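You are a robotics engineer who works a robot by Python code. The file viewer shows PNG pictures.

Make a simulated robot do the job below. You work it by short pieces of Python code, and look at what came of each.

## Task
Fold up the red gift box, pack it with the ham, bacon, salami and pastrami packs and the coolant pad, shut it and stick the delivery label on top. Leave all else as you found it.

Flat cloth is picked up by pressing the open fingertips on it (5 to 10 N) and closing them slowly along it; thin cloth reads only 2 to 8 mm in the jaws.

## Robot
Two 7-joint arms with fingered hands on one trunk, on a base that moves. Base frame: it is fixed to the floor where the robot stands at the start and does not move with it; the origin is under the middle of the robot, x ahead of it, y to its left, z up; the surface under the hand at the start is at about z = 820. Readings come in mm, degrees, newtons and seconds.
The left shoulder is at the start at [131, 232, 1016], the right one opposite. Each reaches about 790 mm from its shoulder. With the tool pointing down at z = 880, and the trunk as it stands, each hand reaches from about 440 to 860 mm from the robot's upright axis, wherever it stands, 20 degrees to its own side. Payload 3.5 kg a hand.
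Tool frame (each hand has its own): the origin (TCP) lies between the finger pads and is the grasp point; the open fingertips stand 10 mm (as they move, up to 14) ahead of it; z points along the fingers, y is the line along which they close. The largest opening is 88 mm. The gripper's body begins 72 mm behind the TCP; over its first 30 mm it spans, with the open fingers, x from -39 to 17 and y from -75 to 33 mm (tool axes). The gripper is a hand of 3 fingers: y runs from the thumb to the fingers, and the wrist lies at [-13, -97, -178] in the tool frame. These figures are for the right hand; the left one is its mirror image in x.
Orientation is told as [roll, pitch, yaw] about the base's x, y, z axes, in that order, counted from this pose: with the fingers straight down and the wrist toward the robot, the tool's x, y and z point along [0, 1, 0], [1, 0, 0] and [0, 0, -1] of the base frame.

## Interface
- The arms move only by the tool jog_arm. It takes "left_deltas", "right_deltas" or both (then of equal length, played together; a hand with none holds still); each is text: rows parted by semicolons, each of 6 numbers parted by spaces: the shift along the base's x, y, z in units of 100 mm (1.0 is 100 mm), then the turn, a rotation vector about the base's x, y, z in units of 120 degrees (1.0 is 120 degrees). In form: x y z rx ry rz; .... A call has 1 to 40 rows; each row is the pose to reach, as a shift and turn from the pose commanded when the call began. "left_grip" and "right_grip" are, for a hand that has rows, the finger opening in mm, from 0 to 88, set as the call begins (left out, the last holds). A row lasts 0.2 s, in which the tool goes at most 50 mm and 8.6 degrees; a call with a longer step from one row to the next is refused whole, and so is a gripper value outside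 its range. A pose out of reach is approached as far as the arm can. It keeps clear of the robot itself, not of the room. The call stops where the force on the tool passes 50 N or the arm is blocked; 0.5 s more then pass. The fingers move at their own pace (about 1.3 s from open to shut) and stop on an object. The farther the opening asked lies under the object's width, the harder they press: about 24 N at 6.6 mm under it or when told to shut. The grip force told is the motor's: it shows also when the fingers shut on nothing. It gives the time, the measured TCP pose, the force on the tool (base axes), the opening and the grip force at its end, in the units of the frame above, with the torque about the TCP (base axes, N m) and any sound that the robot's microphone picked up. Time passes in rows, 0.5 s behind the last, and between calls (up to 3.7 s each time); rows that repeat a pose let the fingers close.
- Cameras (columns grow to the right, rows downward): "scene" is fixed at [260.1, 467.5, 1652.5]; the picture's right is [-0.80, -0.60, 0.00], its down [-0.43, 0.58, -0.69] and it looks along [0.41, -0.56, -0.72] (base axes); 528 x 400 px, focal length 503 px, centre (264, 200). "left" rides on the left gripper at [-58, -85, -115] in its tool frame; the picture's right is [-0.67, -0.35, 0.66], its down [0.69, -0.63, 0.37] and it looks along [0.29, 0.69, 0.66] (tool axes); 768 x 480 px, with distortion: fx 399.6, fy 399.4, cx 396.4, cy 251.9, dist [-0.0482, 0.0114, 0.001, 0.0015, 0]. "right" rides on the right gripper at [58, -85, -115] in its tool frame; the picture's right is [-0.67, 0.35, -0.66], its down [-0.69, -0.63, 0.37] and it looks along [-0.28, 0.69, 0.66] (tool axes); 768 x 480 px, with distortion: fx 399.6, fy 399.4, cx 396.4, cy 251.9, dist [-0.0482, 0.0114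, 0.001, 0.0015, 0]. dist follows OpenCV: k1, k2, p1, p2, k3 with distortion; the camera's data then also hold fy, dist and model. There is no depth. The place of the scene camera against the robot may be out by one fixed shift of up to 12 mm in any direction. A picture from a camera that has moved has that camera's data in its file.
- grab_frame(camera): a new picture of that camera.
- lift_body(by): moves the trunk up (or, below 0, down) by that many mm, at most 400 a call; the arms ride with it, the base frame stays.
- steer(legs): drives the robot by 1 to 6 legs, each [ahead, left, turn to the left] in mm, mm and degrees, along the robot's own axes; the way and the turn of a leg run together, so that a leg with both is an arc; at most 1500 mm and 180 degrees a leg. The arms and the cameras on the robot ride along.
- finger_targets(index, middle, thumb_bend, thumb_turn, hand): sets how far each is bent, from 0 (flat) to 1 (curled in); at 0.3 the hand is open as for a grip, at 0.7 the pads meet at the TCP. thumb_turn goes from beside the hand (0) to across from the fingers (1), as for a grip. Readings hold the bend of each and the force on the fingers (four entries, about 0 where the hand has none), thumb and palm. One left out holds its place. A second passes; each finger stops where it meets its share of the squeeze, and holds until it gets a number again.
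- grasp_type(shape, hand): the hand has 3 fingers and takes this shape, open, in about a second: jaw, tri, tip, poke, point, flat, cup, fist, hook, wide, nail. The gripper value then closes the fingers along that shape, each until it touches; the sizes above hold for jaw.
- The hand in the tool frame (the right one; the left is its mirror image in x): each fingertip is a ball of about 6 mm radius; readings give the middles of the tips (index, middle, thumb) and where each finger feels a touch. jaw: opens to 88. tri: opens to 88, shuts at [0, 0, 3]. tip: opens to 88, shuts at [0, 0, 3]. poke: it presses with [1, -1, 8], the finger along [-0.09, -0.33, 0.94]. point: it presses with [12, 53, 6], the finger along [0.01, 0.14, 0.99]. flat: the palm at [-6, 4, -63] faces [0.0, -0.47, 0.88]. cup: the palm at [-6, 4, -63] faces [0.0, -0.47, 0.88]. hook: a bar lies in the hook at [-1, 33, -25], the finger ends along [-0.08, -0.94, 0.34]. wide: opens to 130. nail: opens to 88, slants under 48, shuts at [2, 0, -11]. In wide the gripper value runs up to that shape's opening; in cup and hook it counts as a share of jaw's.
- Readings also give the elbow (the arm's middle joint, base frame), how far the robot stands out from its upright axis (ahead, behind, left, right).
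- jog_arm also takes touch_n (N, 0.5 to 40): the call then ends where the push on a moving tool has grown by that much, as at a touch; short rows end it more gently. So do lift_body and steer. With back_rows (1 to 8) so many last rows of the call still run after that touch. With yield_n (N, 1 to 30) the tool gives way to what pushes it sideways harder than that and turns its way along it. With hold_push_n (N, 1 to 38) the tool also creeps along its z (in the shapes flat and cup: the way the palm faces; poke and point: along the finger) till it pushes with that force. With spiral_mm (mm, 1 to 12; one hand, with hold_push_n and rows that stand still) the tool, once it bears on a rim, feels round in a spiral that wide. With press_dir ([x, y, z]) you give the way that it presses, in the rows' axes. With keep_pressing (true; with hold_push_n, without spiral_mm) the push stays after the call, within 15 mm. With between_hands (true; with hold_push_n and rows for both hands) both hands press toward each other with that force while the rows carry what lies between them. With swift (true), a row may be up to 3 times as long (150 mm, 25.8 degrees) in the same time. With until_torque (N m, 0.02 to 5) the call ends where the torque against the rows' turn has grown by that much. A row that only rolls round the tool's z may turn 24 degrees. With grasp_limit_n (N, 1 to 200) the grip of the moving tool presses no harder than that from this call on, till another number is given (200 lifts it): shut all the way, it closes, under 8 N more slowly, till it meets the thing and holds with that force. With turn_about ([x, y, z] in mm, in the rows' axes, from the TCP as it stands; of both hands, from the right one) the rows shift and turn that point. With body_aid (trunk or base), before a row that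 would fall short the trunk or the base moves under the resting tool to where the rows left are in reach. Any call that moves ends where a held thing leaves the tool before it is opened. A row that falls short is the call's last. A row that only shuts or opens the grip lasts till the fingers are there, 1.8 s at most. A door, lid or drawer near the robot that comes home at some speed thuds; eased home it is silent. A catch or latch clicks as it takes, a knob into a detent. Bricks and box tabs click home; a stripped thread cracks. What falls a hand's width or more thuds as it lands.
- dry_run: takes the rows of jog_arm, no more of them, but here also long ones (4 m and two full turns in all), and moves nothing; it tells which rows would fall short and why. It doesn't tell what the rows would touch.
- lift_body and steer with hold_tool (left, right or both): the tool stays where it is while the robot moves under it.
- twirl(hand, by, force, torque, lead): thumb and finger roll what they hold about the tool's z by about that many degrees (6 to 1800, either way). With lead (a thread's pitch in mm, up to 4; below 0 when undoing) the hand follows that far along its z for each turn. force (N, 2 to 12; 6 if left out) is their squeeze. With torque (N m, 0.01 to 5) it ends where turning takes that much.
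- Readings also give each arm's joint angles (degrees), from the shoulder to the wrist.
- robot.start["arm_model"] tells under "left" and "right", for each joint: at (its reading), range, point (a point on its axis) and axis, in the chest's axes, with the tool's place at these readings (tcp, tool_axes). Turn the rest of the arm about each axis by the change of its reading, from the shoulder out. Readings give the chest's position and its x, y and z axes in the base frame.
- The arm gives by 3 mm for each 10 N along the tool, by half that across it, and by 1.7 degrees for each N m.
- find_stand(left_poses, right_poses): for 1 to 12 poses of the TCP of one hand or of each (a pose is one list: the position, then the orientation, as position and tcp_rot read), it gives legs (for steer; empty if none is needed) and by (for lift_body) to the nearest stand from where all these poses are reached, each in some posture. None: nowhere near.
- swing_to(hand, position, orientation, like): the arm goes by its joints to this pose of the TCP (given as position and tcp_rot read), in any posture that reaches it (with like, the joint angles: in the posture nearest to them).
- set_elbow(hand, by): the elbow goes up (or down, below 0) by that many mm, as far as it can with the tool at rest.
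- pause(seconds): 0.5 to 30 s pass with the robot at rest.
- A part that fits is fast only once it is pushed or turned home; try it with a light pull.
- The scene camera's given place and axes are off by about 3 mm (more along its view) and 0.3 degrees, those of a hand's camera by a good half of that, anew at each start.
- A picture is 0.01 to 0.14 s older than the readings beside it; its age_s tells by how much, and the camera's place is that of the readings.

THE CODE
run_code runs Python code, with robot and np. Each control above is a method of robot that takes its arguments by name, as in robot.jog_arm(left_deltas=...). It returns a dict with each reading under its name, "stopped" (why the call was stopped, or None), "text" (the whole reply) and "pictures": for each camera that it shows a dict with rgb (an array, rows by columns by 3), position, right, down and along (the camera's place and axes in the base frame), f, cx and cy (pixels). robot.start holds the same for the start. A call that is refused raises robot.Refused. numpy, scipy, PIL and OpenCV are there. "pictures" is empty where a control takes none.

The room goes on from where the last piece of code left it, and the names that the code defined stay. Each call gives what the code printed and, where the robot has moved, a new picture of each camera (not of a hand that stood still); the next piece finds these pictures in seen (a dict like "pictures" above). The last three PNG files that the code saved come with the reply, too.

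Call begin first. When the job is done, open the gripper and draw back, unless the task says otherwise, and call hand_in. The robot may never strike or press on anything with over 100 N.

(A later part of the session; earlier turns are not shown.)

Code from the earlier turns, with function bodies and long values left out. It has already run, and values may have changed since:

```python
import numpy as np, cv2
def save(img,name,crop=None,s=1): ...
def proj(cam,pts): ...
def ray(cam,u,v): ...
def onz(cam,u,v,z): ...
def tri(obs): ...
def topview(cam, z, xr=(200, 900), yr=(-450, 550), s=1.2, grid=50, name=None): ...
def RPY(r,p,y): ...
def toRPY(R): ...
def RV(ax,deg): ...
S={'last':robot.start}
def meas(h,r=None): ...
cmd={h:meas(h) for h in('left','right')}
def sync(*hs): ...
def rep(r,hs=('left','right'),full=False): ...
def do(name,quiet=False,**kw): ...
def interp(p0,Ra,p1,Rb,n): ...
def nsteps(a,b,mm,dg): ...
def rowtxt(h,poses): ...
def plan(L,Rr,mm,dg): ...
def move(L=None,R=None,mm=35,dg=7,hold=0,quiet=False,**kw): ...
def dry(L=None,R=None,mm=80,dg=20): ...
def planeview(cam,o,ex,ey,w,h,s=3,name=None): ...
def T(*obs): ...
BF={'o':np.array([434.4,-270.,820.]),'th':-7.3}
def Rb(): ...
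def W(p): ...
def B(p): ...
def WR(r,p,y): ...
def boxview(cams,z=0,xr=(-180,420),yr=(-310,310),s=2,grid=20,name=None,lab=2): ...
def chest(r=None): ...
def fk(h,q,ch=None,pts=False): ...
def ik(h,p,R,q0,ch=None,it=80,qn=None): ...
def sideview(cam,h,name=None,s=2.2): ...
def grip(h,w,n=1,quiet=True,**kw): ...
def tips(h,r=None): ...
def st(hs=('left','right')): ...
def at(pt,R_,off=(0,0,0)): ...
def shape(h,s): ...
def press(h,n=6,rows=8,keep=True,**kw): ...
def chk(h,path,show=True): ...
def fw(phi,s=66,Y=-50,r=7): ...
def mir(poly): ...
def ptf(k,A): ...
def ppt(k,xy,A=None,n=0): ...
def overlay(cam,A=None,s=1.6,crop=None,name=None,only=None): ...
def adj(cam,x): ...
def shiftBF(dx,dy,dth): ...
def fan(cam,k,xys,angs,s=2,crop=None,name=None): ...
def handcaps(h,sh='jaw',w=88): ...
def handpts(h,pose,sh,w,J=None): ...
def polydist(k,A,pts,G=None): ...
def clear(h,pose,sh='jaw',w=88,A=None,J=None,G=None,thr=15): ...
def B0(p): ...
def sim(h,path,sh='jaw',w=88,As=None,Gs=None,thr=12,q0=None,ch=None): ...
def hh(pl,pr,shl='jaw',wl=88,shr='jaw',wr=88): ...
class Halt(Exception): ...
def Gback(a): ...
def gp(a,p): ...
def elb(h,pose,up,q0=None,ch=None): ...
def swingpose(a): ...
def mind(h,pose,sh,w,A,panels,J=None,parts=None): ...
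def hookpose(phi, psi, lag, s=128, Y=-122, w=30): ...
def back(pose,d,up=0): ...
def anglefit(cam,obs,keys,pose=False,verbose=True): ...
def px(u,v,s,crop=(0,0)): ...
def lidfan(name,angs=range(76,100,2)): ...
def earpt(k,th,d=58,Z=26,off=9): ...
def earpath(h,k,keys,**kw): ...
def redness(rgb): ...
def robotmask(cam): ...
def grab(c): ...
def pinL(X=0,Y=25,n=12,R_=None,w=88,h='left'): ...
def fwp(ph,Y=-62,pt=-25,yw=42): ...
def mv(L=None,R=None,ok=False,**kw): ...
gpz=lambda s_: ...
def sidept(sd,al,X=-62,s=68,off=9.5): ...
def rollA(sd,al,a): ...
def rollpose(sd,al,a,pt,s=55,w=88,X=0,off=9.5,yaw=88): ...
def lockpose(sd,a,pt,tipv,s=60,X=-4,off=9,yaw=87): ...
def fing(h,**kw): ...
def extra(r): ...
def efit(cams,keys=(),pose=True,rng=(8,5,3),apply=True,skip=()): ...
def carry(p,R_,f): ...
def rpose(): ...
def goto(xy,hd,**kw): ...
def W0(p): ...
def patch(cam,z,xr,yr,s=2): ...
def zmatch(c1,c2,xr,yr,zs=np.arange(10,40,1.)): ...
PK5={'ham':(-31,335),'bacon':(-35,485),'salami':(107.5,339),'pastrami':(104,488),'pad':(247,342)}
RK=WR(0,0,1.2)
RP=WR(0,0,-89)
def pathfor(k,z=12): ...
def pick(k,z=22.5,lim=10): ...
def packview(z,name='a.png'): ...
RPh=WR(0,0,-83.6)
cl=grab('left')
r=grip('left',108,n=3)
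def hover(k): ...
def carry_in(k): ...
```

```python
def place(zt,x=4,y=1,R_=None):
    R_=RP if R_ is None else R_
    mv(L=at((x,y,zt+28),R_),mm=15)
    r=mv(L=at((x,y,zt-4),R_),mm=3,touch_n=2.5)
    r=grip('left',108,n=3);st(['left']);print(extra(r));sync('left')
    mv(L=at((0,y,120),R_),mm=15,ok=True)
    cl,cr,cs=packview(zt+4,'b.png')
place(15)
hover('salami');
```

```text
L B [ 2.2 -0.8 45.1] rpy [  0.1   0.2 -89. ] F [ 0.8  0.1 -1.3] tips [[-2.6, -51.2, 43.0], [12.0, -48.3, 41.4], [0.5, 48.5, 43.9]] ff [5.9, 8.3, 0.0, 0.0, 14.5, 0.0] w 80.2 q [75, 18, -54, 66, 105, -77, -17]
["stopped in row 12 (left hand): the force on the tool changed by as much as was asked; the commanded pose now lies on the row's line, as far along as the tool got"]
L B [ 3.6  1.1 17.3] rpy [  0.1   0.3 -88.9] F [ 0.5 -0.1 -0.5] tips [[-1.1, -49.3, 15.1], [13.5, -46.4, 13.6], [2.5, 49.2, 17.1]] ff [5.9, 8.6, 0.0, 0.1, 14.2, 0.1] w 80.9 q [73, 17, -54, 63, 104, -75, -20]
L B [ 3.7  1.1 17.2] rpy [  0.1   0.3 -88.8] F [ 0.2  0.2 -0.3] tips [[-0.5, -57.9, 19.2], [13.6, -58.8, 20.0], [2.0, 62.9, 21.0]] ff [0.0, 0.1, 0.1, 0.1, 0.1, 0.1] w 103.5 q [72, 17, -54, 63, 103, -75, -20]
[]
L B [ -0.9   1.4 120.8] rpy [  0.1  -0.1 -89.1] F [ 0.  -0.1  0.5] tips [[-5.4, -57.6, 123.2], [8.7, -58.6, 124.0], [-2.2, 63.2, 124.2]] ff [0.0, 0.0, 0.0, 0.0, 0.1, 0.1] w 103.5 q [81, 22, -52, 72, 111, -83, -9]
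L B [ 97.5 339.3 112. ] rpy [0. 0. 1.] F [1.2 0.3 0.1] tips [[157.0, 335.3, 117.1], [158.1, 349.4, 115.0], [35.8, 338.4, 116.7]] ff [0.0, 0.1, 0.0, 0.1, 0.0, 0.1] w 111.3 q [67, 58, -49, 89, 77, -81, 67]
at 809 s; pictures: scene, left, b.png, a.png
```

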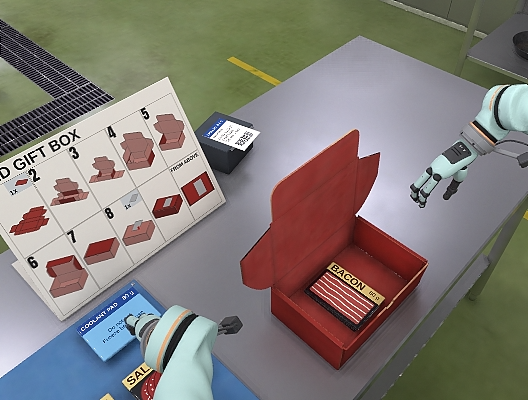

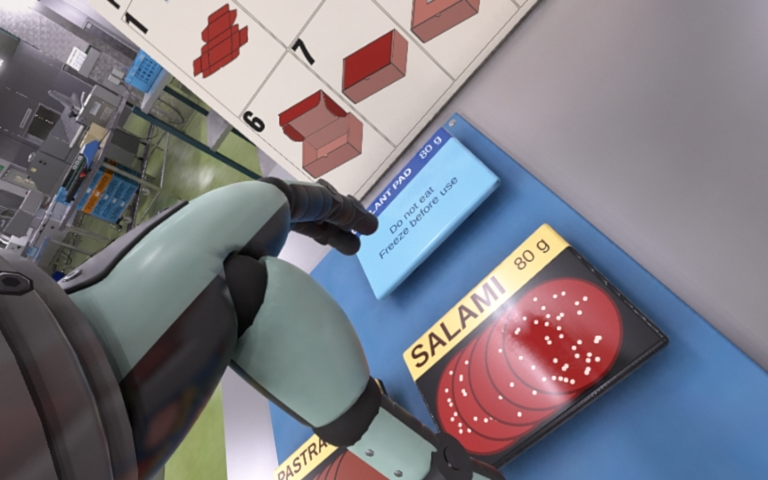

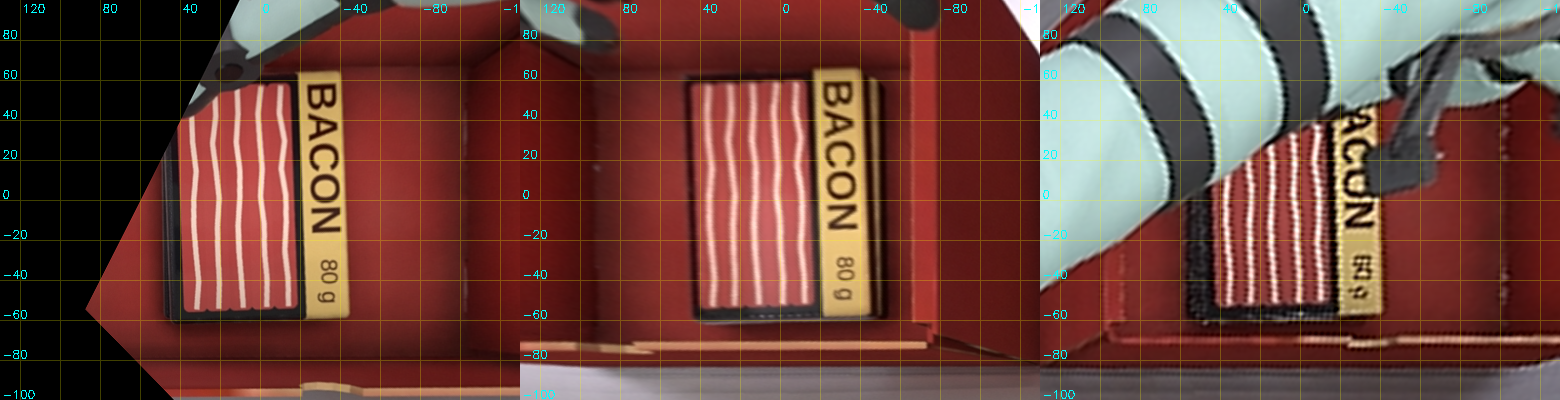

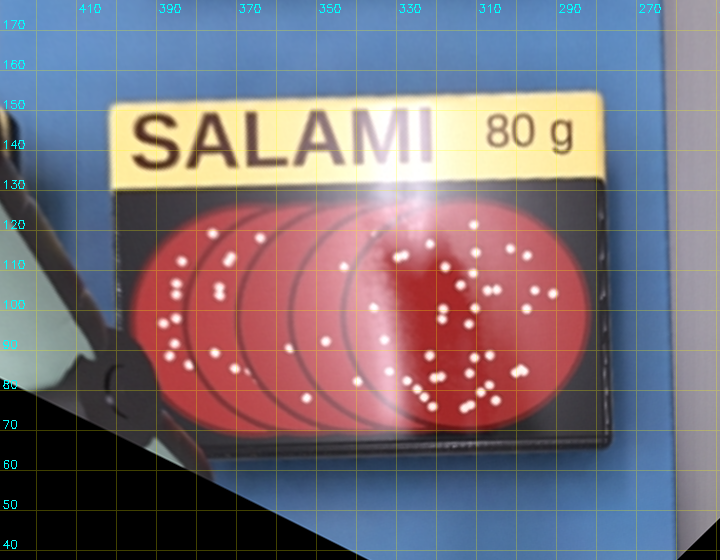

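```python
PK5['salami']=(109.5,338.5)
pick('salami',z=22)
carry_in('salami');
```

```text
L B [109.9 338.5  42.1] rpy [ 0.1 -0.1  0.9] F [ 0.2 -0.6  0.1] tips [[169.3, 334.3, 47.3], [170.5, 348.4, 45.2], [48.2, 337.6, 46.7]] ff [0.0, 0.0, 0.0, 0.0, 0.0, 0.1] w 111.3 q [62, 53, -51, 82, 68, -72, 63]
L B [109.  339.2  25. ] rpy [ 0.1 -0.1  0.9] F [ 1.1  0.3 -0.8] tips [[168.5, 335.1, 30.2], [169.7, 349.2, 28.1], [47.3, 338.4, 29.6]] ff [0.0, 0.0, 0.0, 0.1, 0.0, 0.0] w 111.3 q [61, 52, -51, 80, 66, -69, 62]
L B [109.3 340.6  25.3] rpy [0.1 0.  0.9] F [ 1.3 -0.3  1.5] tips [[156.8, 336.2, 22.6], [156.1, 350.5, 22.7], [58.4, 339.8, 24.5]] ff [6.2, 5.6, 0.1, 0.0, 11.3, 0.0] w 82.9 q [61, 52, -51, 80, 66, -70, 62]
10.2 [[-4.8, 42.4, -0.6], [8.6, 43.8, 3.3], [-0.5, -47.2, -0.5]] []
L B [111.7 337.4  49.3] rpy [ 0.1 -0.1  1.3] F [ 0.2 -0.1 -1.8] tips [[159.7, 333.1, 45.9], [158.8, 349.0, 46.4], [60.8, 336.2, 48.4]] ff [7.2, 4.7, 0.0, 0.0, 11.1, 0.0] w 83.6 q [63, 53, -50, 82, 68, -73, 64]
[0.16, 0.13, -0.72] [-0.03, -0.02, 0.0] [[-5.1, 42.9, 2.5], [9.7, 42.8, 2.8], [0.3, -46.9, 0.8]]
['stopped in row 25 (left hand): the held thing left the tool; the commanded pose is now the measured one']
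L B [  4.2   7.8 122.7] rpy [ -0.6  -0.1 -88.7] F [-0.3  0.1  0.3] tips [[-0.1, -32.9, 118.5], [14.3, -28.0, 119.1], [3.7, 48.4, 119.3]] ff [0.0, 0.1, 0.1, 0.0, 0.1, 0.0] w 69.4 q [81, 22, -51, 70, 113, -84, -9]
Traceback (most recent call last):
  File "code134", line 3, in <module>
    carry_in('salami');
    ~~~~~~~~^^^^^^^^^^
  File "code132", line 4, in carry_in
    mv(L=[at((x,y,125),RK),at((-15,260,135),WR(0,0,-60)),at((-8,120,135),RP),at((2,2,120),RP)],mm=25,dg=6)
    ~~^^^^^^^^^^^^^^^^^^^^^^^^^^^^^^^^^^^^^^^^^^^^^^^^^^^^^^^^^^^^^^^^^^^^^^^^^^^^^^^^^^^^^^^^^^^^^^^^^^^^
  File "code59", line 13, in mv
    if not ok and 'touch_n' not in kw and bad: raise Halt(str(r['stopped']))
                                               ^^^^^^^^^^^^^^^^^^^^^^^^^^^^^
Halt: stopped in row 25 (left hand): the held thing left the tool; the commanded pose is now the measured one
at 821 s; pictures: scene, left
```

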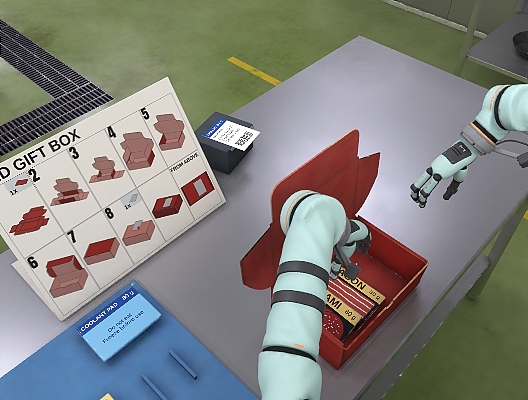

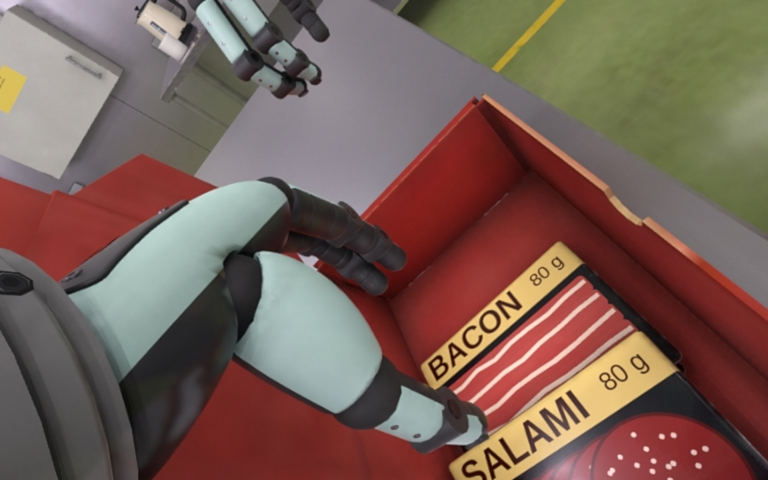

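```python
print(S['last']['text'][:200],extra(S['last']))
mv(L=[at((-5,90,140),WR(0,5,-85))],left_grip=100)
cl,cr,cs=packview(22)
save(cr['rgb'],'b.png',crop=(160,0,500,330),s=2.5)
efit([cs,cr,cl],['F','K','lid'],rng=(8,5,3),apply=False)
```

```text
t: 821.1
left_position: [463.3, -41.4, 942.7]
left_tcp_rot: [-0.6, -0.1, -97.2]
left_contact_force: [-0.3, 0.1, 0.3]
left_wrist_torque: [0.04, 0.02, -0.01]
left_width: 69.4
left_grip_force: 0.1
left_s ['stopped in row 25 (left hand): the held thing left the tool; the commanded pose is now the measured one']
L B [ -7.9  90.6 140.1] rpy [  0.    4.8 -85. ] F [1.3 0.5 0.7] tips [[-8.4, 35.3, 136.6], [5.4, 36.1, 135.4], [-12.7, 146.4, 146.6]] ff [0.0, 0.0, 0.0, 0.1, 0.1, 0.1] w 98.9 q [79, 36, -52, 85, 116, -89, 0]
fit {'F': 87.7, 'K': 87.2, 'lid': -1.7} pose [0.1 0.1 0.3] rms 0.57 479
at 822 s; pictures: scene, left, a.png, b.png
```

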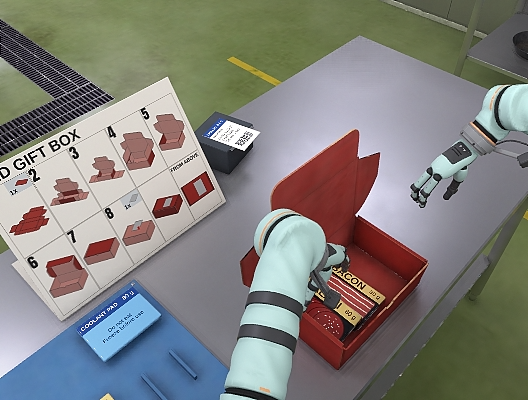

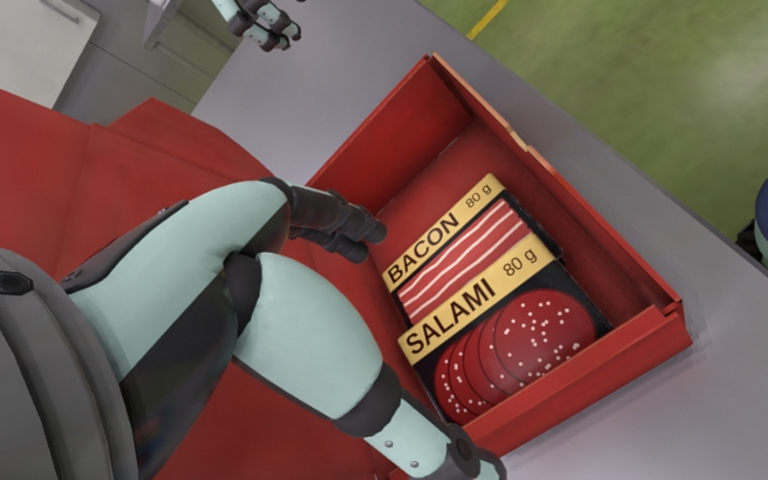

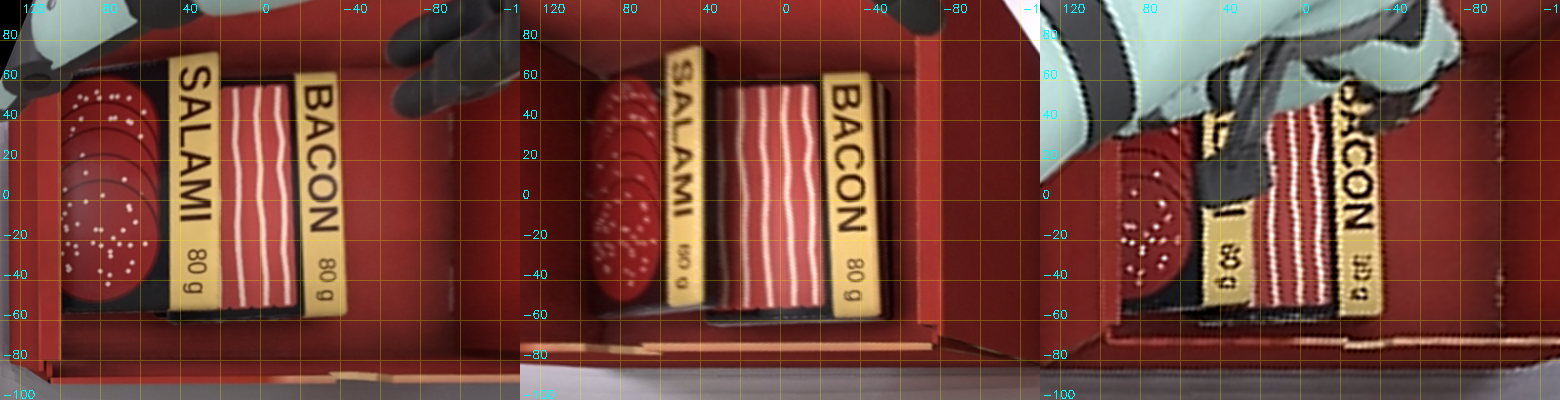

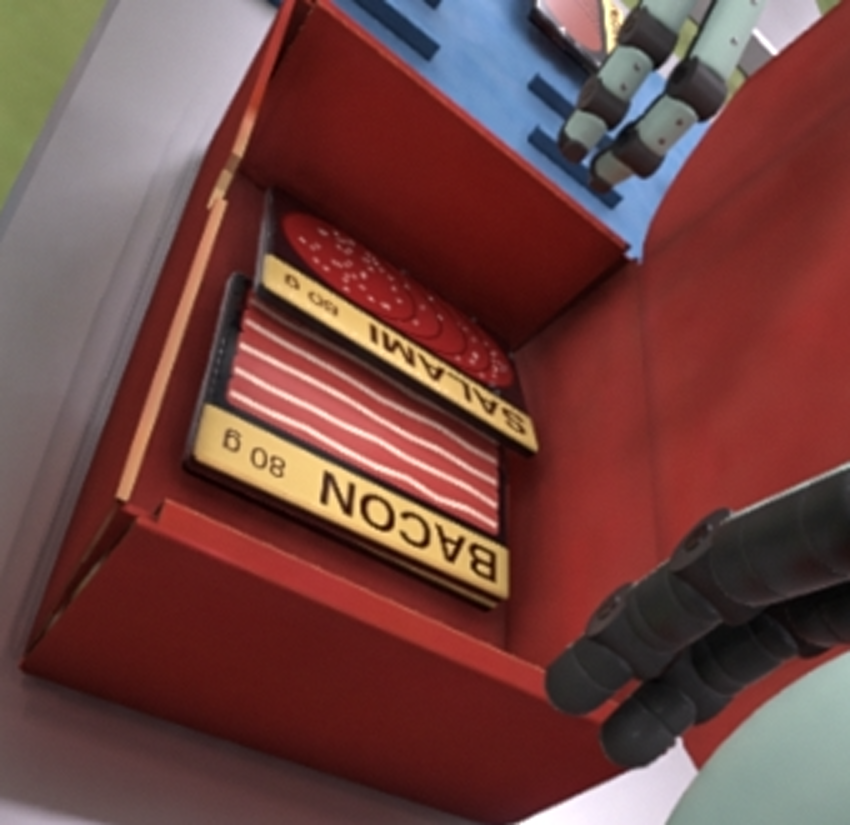

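```python
for a,b in[((531,234),(266,102.4)),((397,339),(375,179))]:
    p_,e=tri([(cl,*a),(cr,*b)]);print(B(p_).round(1),np.round(e,1))
print(B(onz(cr,160+271/2.5,190/2.5,831)))
Rfl=WR(0,22,-84)
MTl=np.array([9.7,89.4,-16.5])
pth=[at((10,45,120),Rfl,MTl),at((14,42,34),Rfl,MTl),at((10,-26,33),Rfl,MTl)]
sim('left',pth,sh='flat',thr=25);dry(L=pth)
```

```text
[-55.8  31.2  38.8] [1.7 1.7]
[67.7 27.3 33.1] [0.5 0.5]
[-54.4 107.1  11. ]
[ -9. 133. 138.] [  87   37  -61   81  121 -102    7]  
[ -5. 130.  52.] [ 78  32 -62  77 110 -95   1]  thumb-IL:17 thumb-TL:17 thumb-SL:24
[-9. 62. 51.] [ 82  22 -63  69 108 -93   3]  
every row is in reach
left fingertips at the last pose, as now bent (base frame): [[453.0, -39.0, 851.0], [466.0, -40.0, 850.0], [462.0, 63.0, 894.0]]
at 822 s; pictures: scene
```

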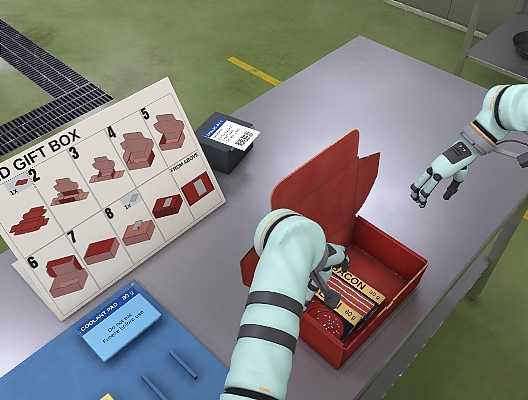

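```python
mv(L=at((-9,125,140),Rfl))
shape('left','flat');print(S['last']['left_fingertips'])
mv(L=[at((8,46,110),Rfl,MTl),at((8,46,55),Rfl,MTl)],mm=15)
r=mv(L=at((8,46,28),Rfl,MTl),mm=2.5,touch_n=2);print(r['left_touch'])
c=cmd['left']
r=mv(L=(c[0]+Rb()@np.array([0,-35,-2]),c[1]),mm=3,hold_push_n=3.5,press_dir=[0,0,-1],ok=True);print(r['left_touch'])
cr=grab('right');save(cr['rgb'],'b.png',crop=(160,0,500,330),s=2.5)
```

```text
L B [ -7.7 124.3 140.7] rpy [ -0.1  22.4 -84.1] F [ 0.7  0.6 -0.2] tips [[-6.8, 72.0, 120.4], [6.1, 74.0, 119.5], [-13.0, 175.4, 163.8]] ff [0.0, 0.0, 0.0, 0.0, 0.1, 0.0] w 99.1 q [88, 36, -61, 81, 121, -102, 8]
[[-9.2, 79.2, -18.1], [9.0, 85.1, -12.6], [-42.5, 41.0, -36.1]]
L B [-10.4 131.2  75.8] rpy [ -0.1  22.4 -84.1] F [-0.9 -1.   1.1] tips [[-12.7, 51.8, 60.7], [7.2, 45.9, 55.5], [-38.5, 68.9, 94.7]] ff [0.1, 0.0, 0.0, 0.0, 0.0, 0.0] w 0.0 q [80, 35, -62, 81, 113, -96, 4]
["stopped in row 11 (left hand): the force on the tool changed by as much as was asked; the commanded pose now lies on the row's line, as far along as the tool got"]
L B [ -9.  132.7  52.1] rpy [  0.1  22.1 -84.1] F [-0.4  0.7  1.4] tips [[-9.5, 53.6, 38.5], [8.5, 47.3, 32.3], [-36.2, 70.9, 71.6]] ff [0.1, 1.4, 0.0, 0.1, 0.0, 0.0] w 0.0 q [78, 34, -62, 80, 110, -94, 2]
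[None, [10.0, 90.0, -11.2], None]
L B [-7.9 96.9 48.6] rpy [  0.2  21.6 -84. ] F [0.2 1.3 3.9] tips [[-8.8, 18.8, 34.7], [10.0, 10.7, 30.8], [-35.1, 35.2, 68.6]] ff [0.0, 3.9, 0.0, 0.1, 0.0, 0.1] w 0.0 q [80, 28, -63, 76, 108, -93, 3]
[None, [8.7, 90.3, -13.0], None]
at 832 s; pictures: scene, left, b.png
```

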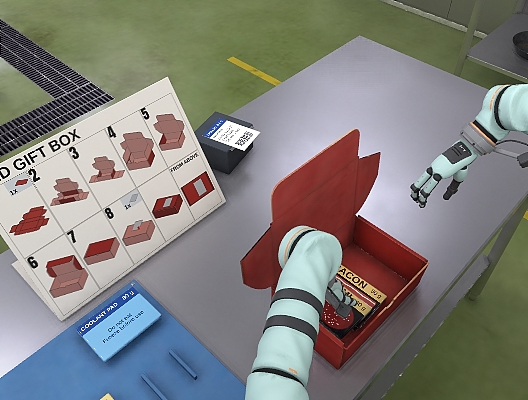

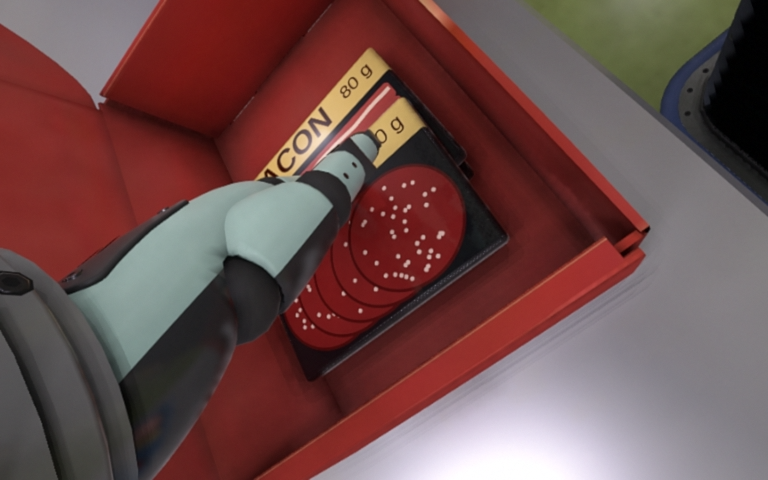

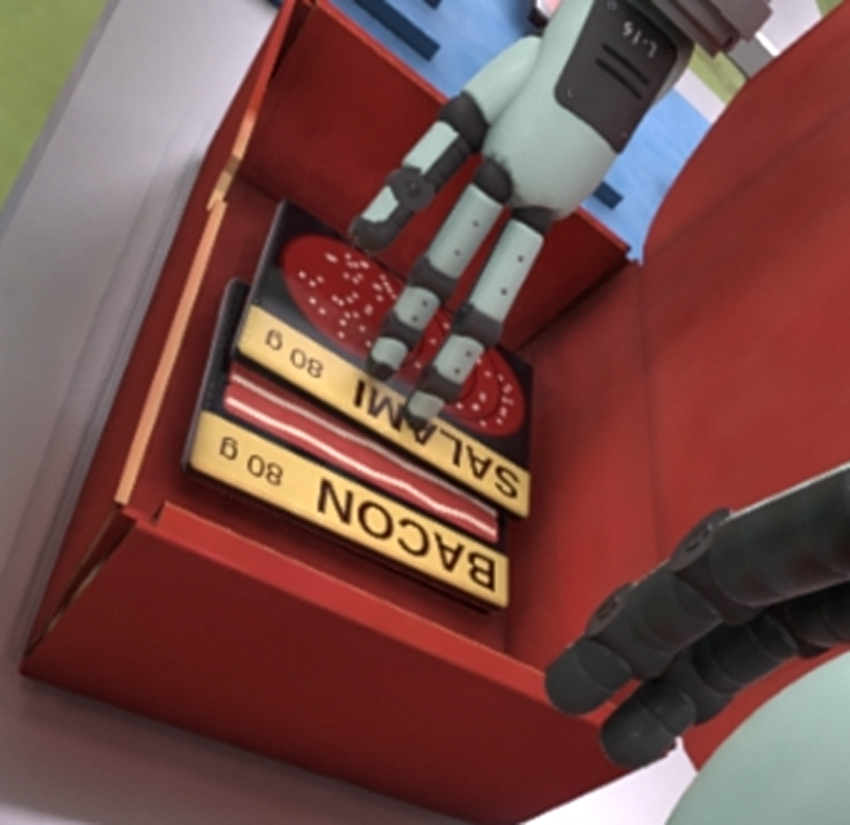

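```python
c=cmd['left']
r=mv(L=(c[0]+Rb()@np.array([-3,-37,0]),c[1]),mm=3,hold_push_n=2.5,press_dir=[0,0,-1],ok=True)
mv(L=[at((5,-20,60),Rfl,MTl),at((0,20,125),Rfl,MTl)],mm=15,ok=True)
shape('left','wide')
mv(L=at((-8,90,135),WR(0,5,-85)),left_grip=110)
packview(27);
```

```text
L B [-13.1  59.7  48.8] rpy [  0.1  22.  -84.2] F [0.8 0.6 1.6] tips [[-13.5, -19.7, 35.1], [5.5, -28.8, 30.5], [-40.4, -2.0, 68.4]] ff [0.0, 2.2, 0.1, 0.0, 0.0, 0.0] w 0.0 q [82, 22, -64, 71, 107, -93, 5]
L B [-19.2 108.8 142.8] rpy [  0.2  22.3 -84.1] F [ 0.4  0.4 -0.1] tips [[-19.5, 29.5, 128.7], [-0.5, 20.5, 124.1], [-46.4, 47.0, 162.1]] ff [0.0, 0.1, 0.1, 0.0, 0.0, 0.0] w 0.0 q [88, 35, -61, 83, 121, -102, 11]
L B [ -7.7  90.7 136.9] rpy [  0.1   5.2 -84.7] F [-0.4 -0.4  0.1] tips [[-7.6, 29.9, 135.1], [6.7, 30.9, 134.4], [-13.9, 152.3, 147.1]] ff [0.0, 0.0, 0.1, 0.0, 0.0, 0.0] w 110.0 q [79, 36, -52, 85, 115, -89, 0]
at 839 s; pictures: scene, left, a.png
```

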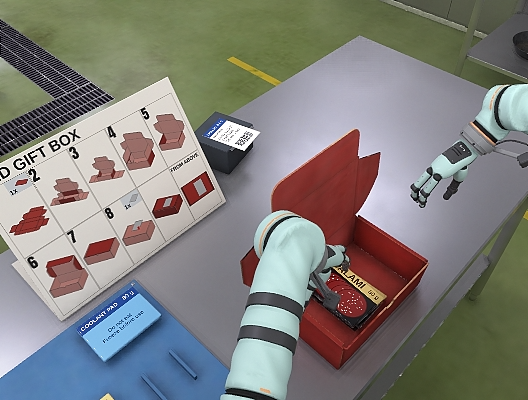

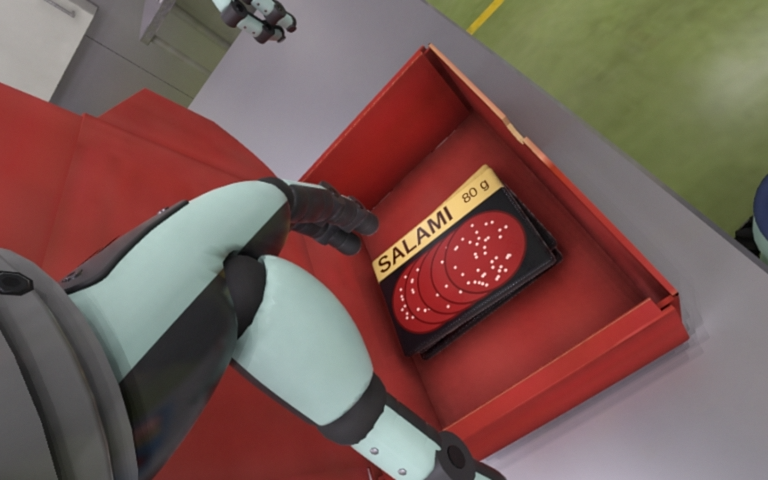

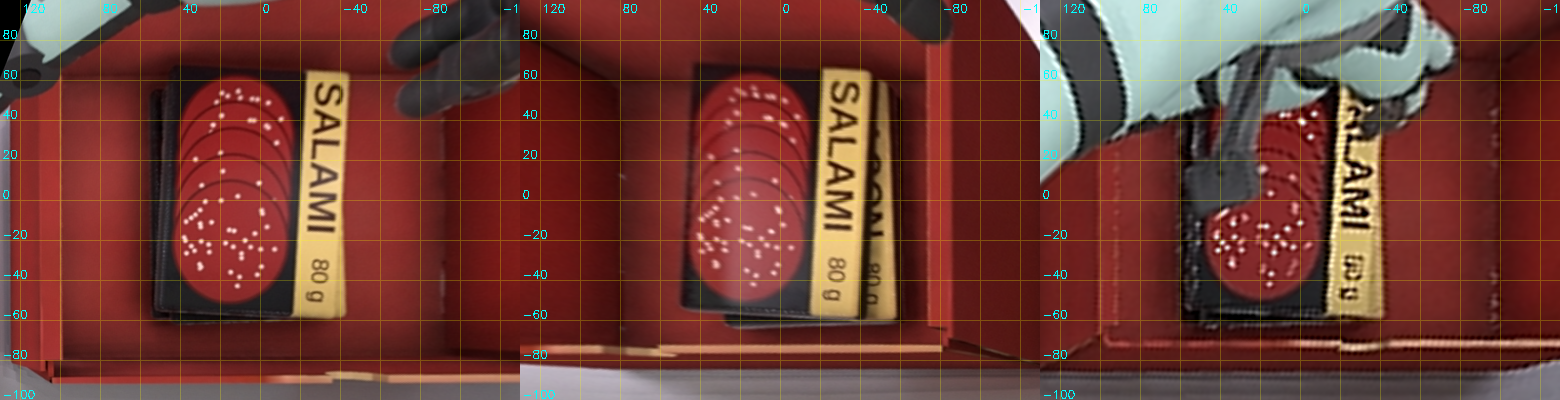

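```python
def hover(k):
    x,y=PK5[k]
    mv(L=[at((-15,260,135),WR(0,0,-55)),at((x-10,y,110),RK)],left_grip=110)
    v=grab('left');boxview(v,z=26,xr=(x-70,x+70),yr=(y-90,y+90),s=4,name='a.png',grid=10);return v
hover('pastrami');
```

```text
L B [ 97.  490.4 110.6] rpy [-0.3  0.3  1.2] F [-0.6  0.1 -0.5] tips [[157.7, 486.3, 114.0], [157.7, 500.6, 113.2], [34.6, 488.7, 115.5]] ff [0.1, 0.0, 0.0, 0.0, 0.0, 0.0] w 110.0 q [60, 69, -43, 76, 88, -68, 39]
at 843 s; pictures: scene, left, a.png
```

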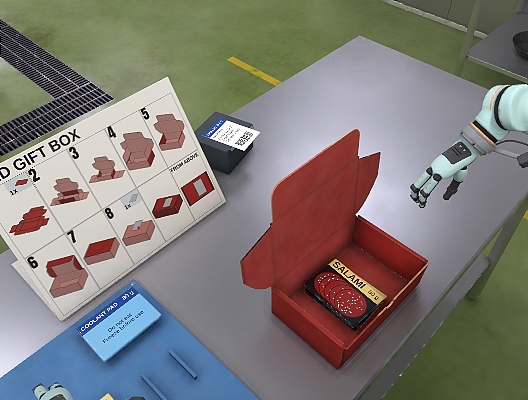

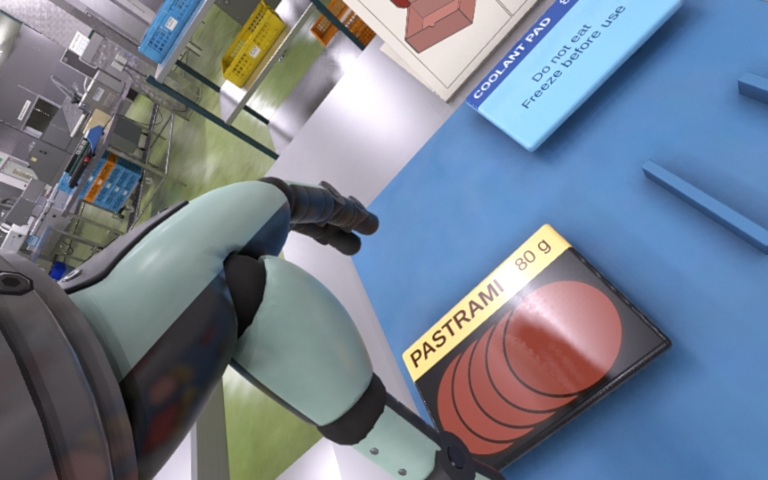

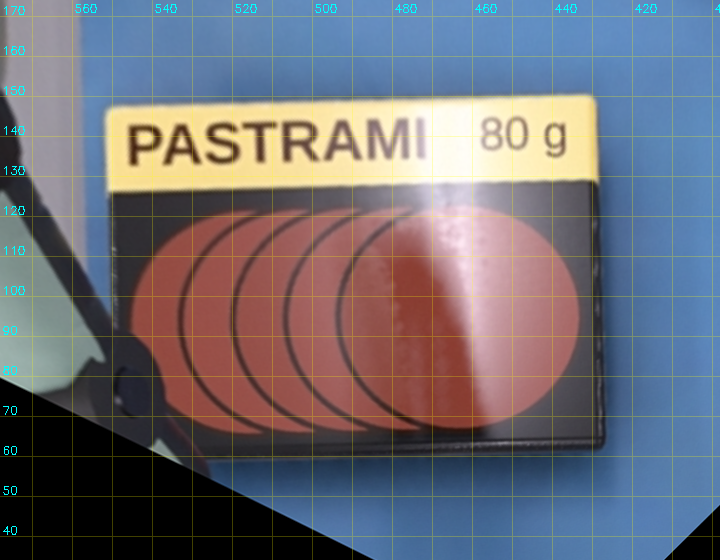

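```python
PK5['pastrami']=(105.5,489)
def pick(k,z=18,lim=9):
    x,y=PK5[k]
    mv(L=at((x,y,45),RK),left_grip=110,mm=20)
    r=mv(L=at((x,y,z),RK),mm=5,touch_n=3)
    if r['stopped']: raise Halt('touched')
    if abs(B(meas('left')[0])[2]-z)>1.2:
        sync('left');mv(L=at((x,y,z),RK),mm=3,touch_n=3)
    r=grip('left',60,n=2,grasp_limit_n=lim);st(['left']);print(r['left_grip_force'],r['left_touch'],extra(r))
    r=mv(L=at((x,y,45),RK),mm=7,hold=2);print(r['left_mean force'],r['left_wrist_torque'],r['left_touch'])
pick('pastrami')
r=do('pause',quiet=True,seconds=1.5);print(r['left_touch'],r['left_width'])
```

```text
L B [105.7 489.1  43.7] rpy [0.2 0.1 1.2] F [-0.3 -0.3 -0.4] tips [[166.3, 484.9, 47.3], [166.4, 499.2, 46.6], [43.3, 487.3, 48.4]] ff [0.0, 0.0, 0.1, 0.0, 0.0, 0.0] w 110.0 q [56, 63, -44, 71, 81, -60, 36]
L B [103.1 487.2  16.6] rpy [0.2 0.1 1.2] F [0.2 0.  0.1] tips [[163.7, 483.0, 20.2], [163.8, 497.3, 19.5], [40.6, 485.4, 21.3]] ff [0.0, 0.0, 0.0, 0.0, 0.0, 0.0] w 110.0 q [54, 62, -45, 69, 78, -57, 35]
L B [105.7 490.1  18.5] rpy [0.2 0.1 1.2] F [-0.5  0.  -0.1] tips [[166.3, 485.9, 22.1], [166.4, 500.2, 21.4], [43.2, 488.3, 23.2]] ff [0.1, 0.1, 0.0, 0.1, 0.1, 0.0] w 110.0 q [55, 61, -44, 68, 79, -57, 34]
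L B [105.5 489.5  19.1] rpy [ 0.1 -0.3  1.2] F [-0.9  0.1  3.8] tips [[155.6, 486.4, 17.4], [151.6, 499.6, 16.2], [50.9, 488.1, 18.5]] ff [7.6, 1.2, 0.1, 0.0, 8.6, 0.0] w 86.6 q [55, 61, -44, 68, 79, -57, 34]
5.2 [[-6.7, 42.0, -6.3], [8.9, 43.1, 2.3], [-0.5, -47.5, -7.1]] []
L B [106.1 490.   45.2] rpy [ 0.1 -0.3  1.2] F [ 0.1 -0.9 -1.4] tips [[155.0, 486.0, 43.7], [152.4, 500.1, 41.5], [53.2, 489.5, 44.9]] ff [8.4, 3.0, 0.1, 0.0, 11.3, 0.0] w 86.6 q [56, 63, -44, 70, 81, -60, 36]
[-0.22, -0.11, -0.76] [0.02, -0.01, -0.02] [[-5.6, 43.0, -3.8], [9.1, 43.2, 1.8], [-0.3, -47.0, -5.0]]
[[-6.3, 42.9, -5.2], [8.3, 42.8, 1.3], [0.5, -46.9, -5.4]] 80.4
at 851 s; pictures: scene, left
```

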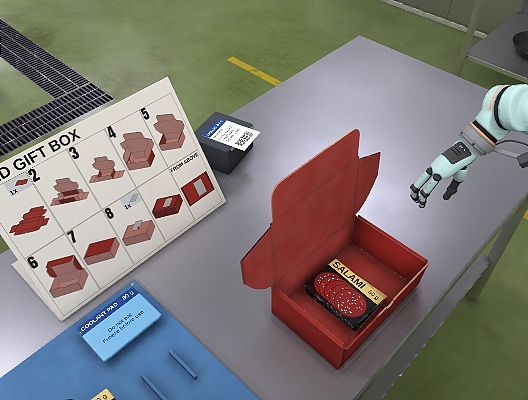

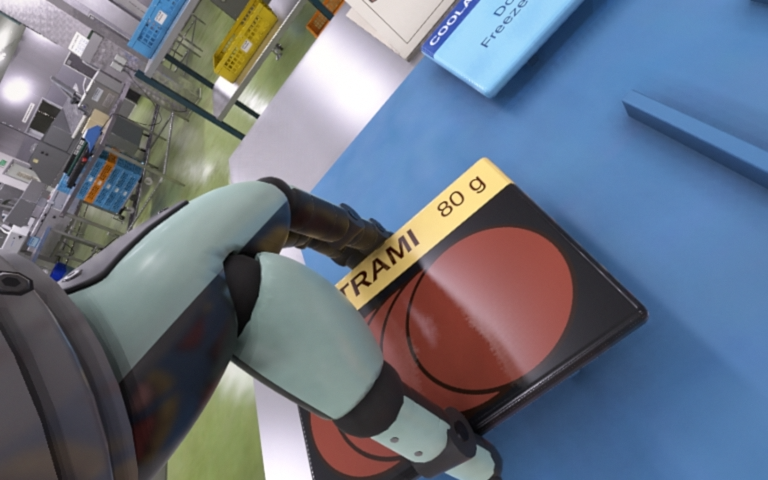

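```python
def carry_in(k,zt):
    x,y=PK5[k]
    r=mv(L=[at((x-30,y-40,75),WR(0,0,-15)),at((-10,260,118),WR(0,0,-65)),at((-4,140,118),RP),at((3,2,115),RP),at((4,2,zt+26),RP)],mm=28,dg=6)
    print(r['left_touch'])
    return packview(B(meas('left')[0])[2]+4)
carry_in('pastrami',29);
```

```text
L B [ 0.9  1.4 56. ] rpy [ -0.2  -0.4 -88.9] F [-1.  -0.5 -0.1] tips [[-1.8, -46.8, 53.9], [10.8, -45.1, 52.3], [0.6, 54.3, 55.6]] ff [6.2, 3.3, 0.1, 0.0, 8.9, 0.0] w 79.9 q [76, 19, -54, 67, 107, -77, -16]
[[-5.7, 41.8, -4.3], [9.4, 42.5, 1.2], [-0.1, -47.5, -4.9]]
at 857 s; pictures: scene, left, a.png
```

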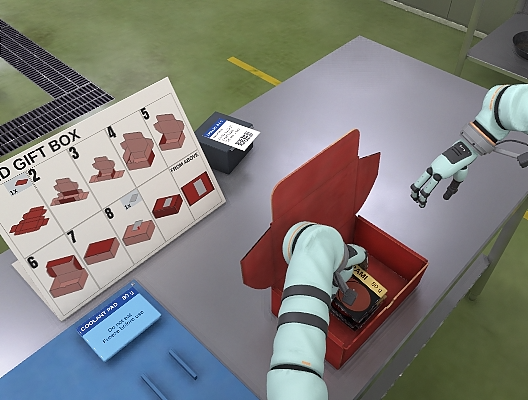

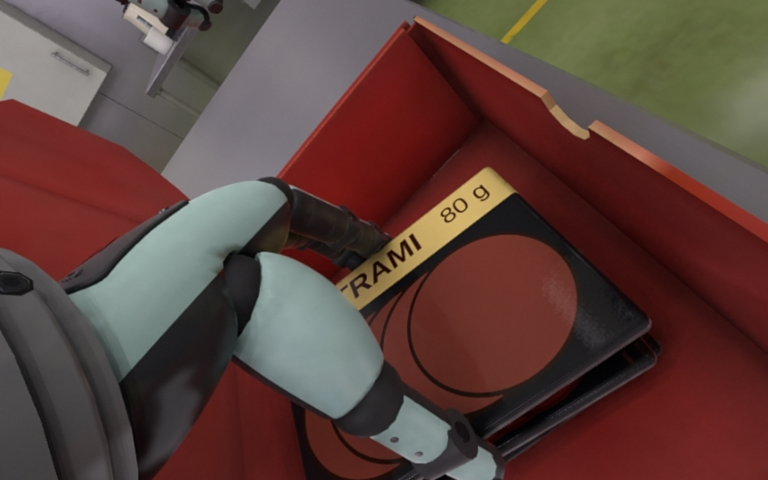

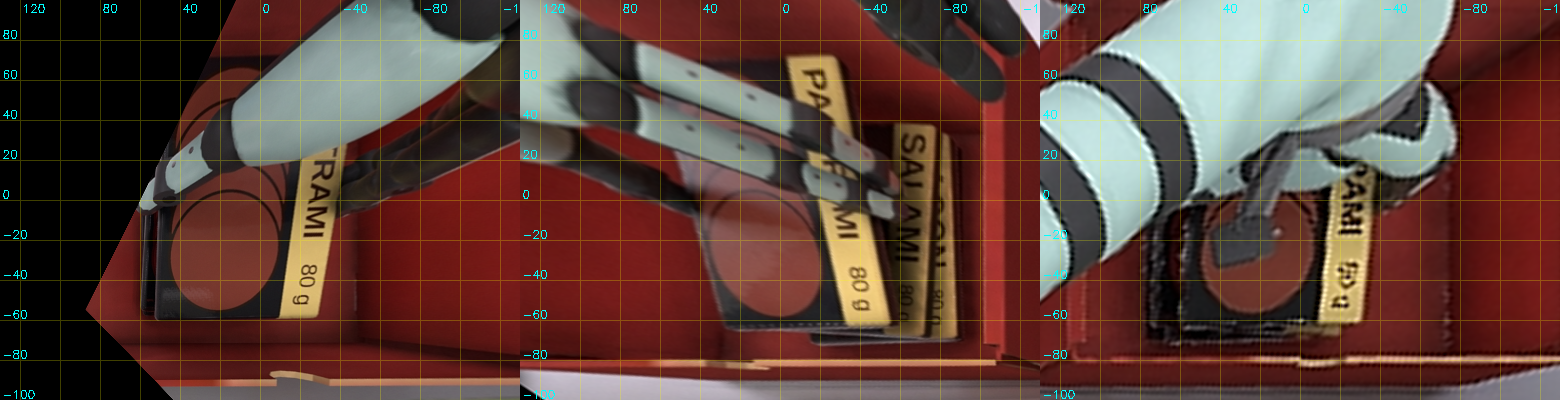

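```python
sync('left')
r=mv(L=at((5,2,24),RP),mm=3,touch_n=2.5)
r=grip('left',108,n=3);st(['left']);print(extra(r));sync('left')
mv(L=at((0,2,120),RP),mm=15,ok=True)
packview(35,'b.png')
mv(L=[at((-8,120,135),RP),at((-15,260,135),WR(0,0,-55)),at((100,300,120),WR(0,0,-10))],R=[at((-60,-220,150),WR(0,-5,65)),at((-90,-240,150),WR(0,-5,65))],left_grip=110)
goto(W([-462,95,0]),BF['th']+1)
x,y=PK5['pad']
pth=[at((x-20,y,110),RK),at((x,y,18),RK),at((x,y,45),RK),at((x-30,y-10,75),WR(0,0,-15)),at((-10,260,118),WR(0,0,-65)),at((-4,140,118),RP),at((3,2,115),RP),at((4,2,40),RP)]
sim('left',pth);dry(L=pth)
```

```text
["stopped in row 8 (left hand): the force on the tool changed by as much as was asked; the commanded pose now lies on the row's line, as far along as the tool got"]
L B [ 6.9  3.4 36.7] rpy [ -0.1  -0.  -89.1] F [0.7 0.9 0.1] tips [[2.4, -45.9, 34.2], [16.6, -43.1, 32.7], [5.4, 56.1, 35.6]] ff [7.1, 6.1, 0.0, 0.0, 12.3, 0.0] w 82.0 q [74, 18, -54, 64, 106, -76, -19]
L B [ 6.9  3.3 36.6] rpy [ -0.1  -0.  -89.1] F [ 0.2 -0.1 -0.1] tips [[2.8, -57.3, 39.9], [16.5, -56.3, 38.7], [5.1, 63.8, 40.8]] ff [0.0, 0.0, 0.2, 0.0, 0.1, 0.0] w 108.6 q [74, 18, -54, 64, 106, -76, -19]
[]
L B [ -0.9  -0.3 120.8] rpy [  0.    0.  -89.1] F [0.5 0.1 0.1] tips [[-5.0, -60.9, 124.1], [8.7, -59.9, 122.9], [-2.7, 60.2, 125.0]] ff [0.0, 0.0, 0.0, 0.1, 0.0, 0.0] w 108.6 q [82, 22, -52, 71, 112, -83, -8]
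L B [ 99.3 298.1 119.3] rpy [ 0.3  0.2 -9.9] F [-0.4 -0.4 -0.1] tips [[158.6, 282.9, 122.4], [160.0, 296.3, 122.4], [39.5, 308.0, 124.5]] ff [0.0, 0.1, 0.0, 0.0, 0.0, 0.0] w 109.4 q [70, 56, -51, 88, 80, -78, 57]
R B [ -88.3 -239.5  152.4] rpy [ 0.2 -5.  65.1] F [-0.9 -0.1  0.2] tips [[-81.0, -211.8, 150.8], [-68.9, -218.2, 151.8], [-100.5, -265.0, 146.2]] ff [0.0, 0.0, 0.0, 0.0, 0.0, 0.1] w 43.2 q [25, 89, -13, 111, 137, -70, -24]
leg [69.6 19.5  0.1]
None [ 11.2 114.   -7.6]
L B [168.3 321.6 120.3] rpy [ 0.3  0.1 -9.9] F [ 0.9 -0.5  0.4] tips [[227.6, 306.3, 123.5], [229.0, 319.7, 123.5], [108.4, 331.4, 125.4]] ff [0.0, 0.0, 0.0, 0.0, 0.0, 0.0] w 109.4 q [70, 56, -51, 88, 81, -78, 57]
R B [ -19.2 -217.7  152.7] rpy [ 0.3 -4.9 65.2] F [-0.   0.2 -0.6] tips [[-11.9, -189.9, 151.0], [0.1, -196.3, 152.0], [-31.4, -243.2, 146.6]] ff [0.1, 0.0, 0.0, 0.0, 0.1, 0.1] w 43.2 q [25, 89, -13, 111, 137, -70, -24]
[227. 342. 110.] [ 75  47 -52  67  76 -76  57]  
[247. 342.  18.] [ 71  37 -54  50  68 -61  47]  index-table:9 middle-table:9 thumb-table:10
[247. 342.  45.] [ 73  39 -53  53  70 -65  49]  
[217. 332.  75.] [ 70  47 -50  66  81 -67  34]  
[-10. 260. 118.] [ 57  68 -43 117 108 -71  10]  
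[ -4. 140. 118.] [ 70  46 -51 103 115 -81  -3]  
[  3.   2. 115.] [ 80  24 -57  87 106 -78   4]  
[ 4.  2. 40.] [ 72  21 -59  83  98 -72  -4]  
every row is in reach
left fingertips at the last pose, as now bent (base frame): [[449.0, -108.0, 864.0], [463.0, -109.0, 863.0], [469.0, 13.0, 865.0]]
at 868 s; pictures: scene, right, left, b.png
```

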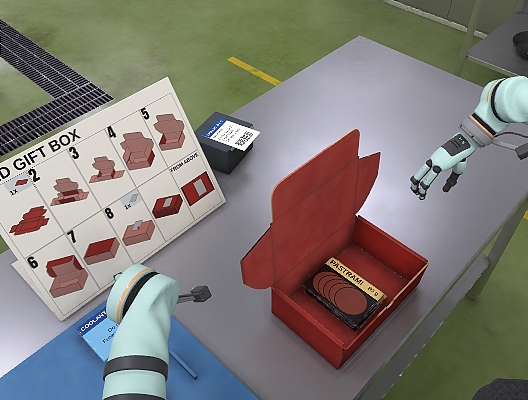

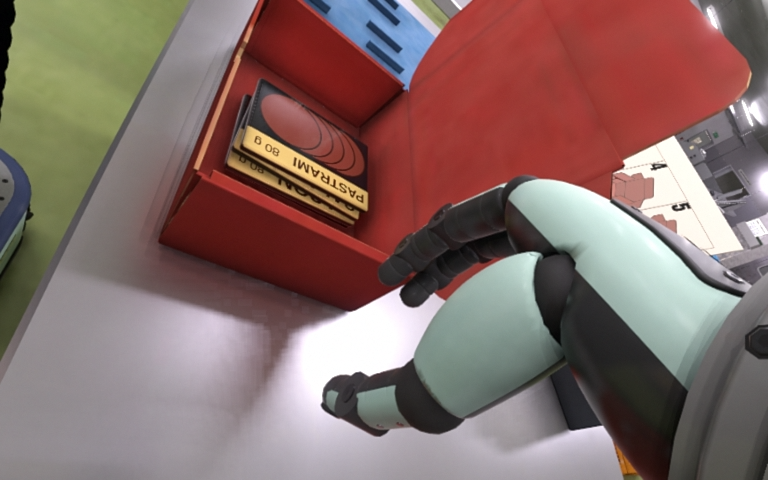

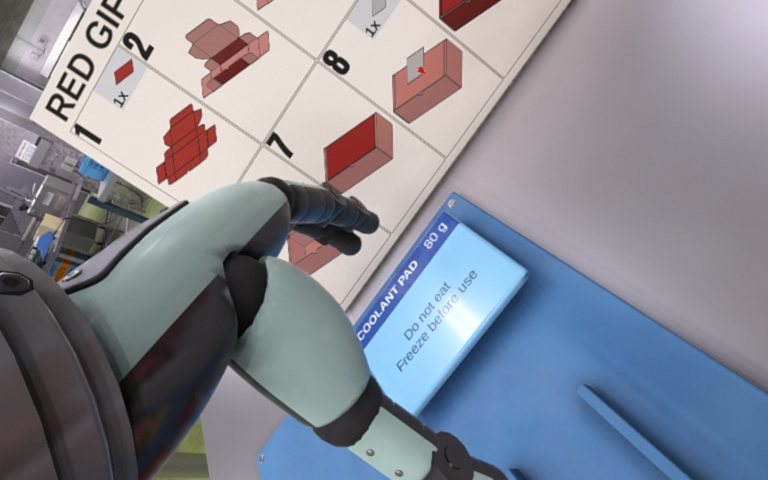

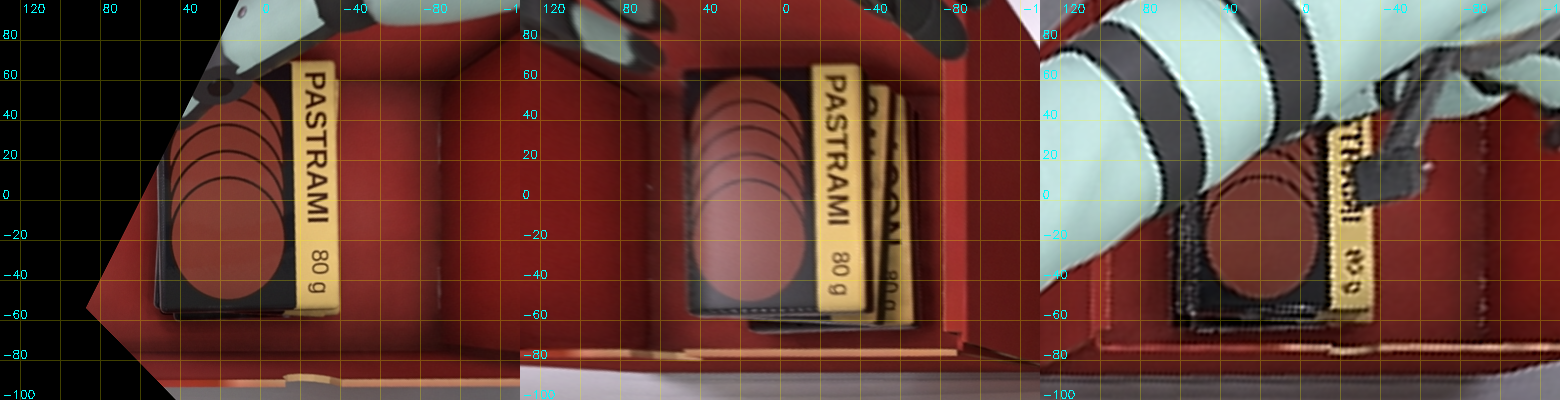

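```python
mv(L=at((x-25,y,100),RK))
v=grab('left');boxview(v,z=26,xr=(x-70,x+110),yr=(y-90,y+90),s=4,name='a.png',grid=10)
boxview(v,z=0,xr=(x-70,x+130),yr=(y-90,y+90),s=3,name='b.png',grid=10);
```

```text
L B [219.9 340.4  98.8] rpy [0.  0.2 1. ] F [0.8 0.  0. ] tips [[281.0, 336.6, 101.9], [279.8, 350.1, 101.9], [159.2, 338.8, 104.0]] ff [0.0, 0.0, 0.0, 0.0, 0.0, 0.0] w 109.4 q [73, 48, -52, 71, 75, -76, 59]
at 869 s; pictures: scene, left, a.png, b.png
```

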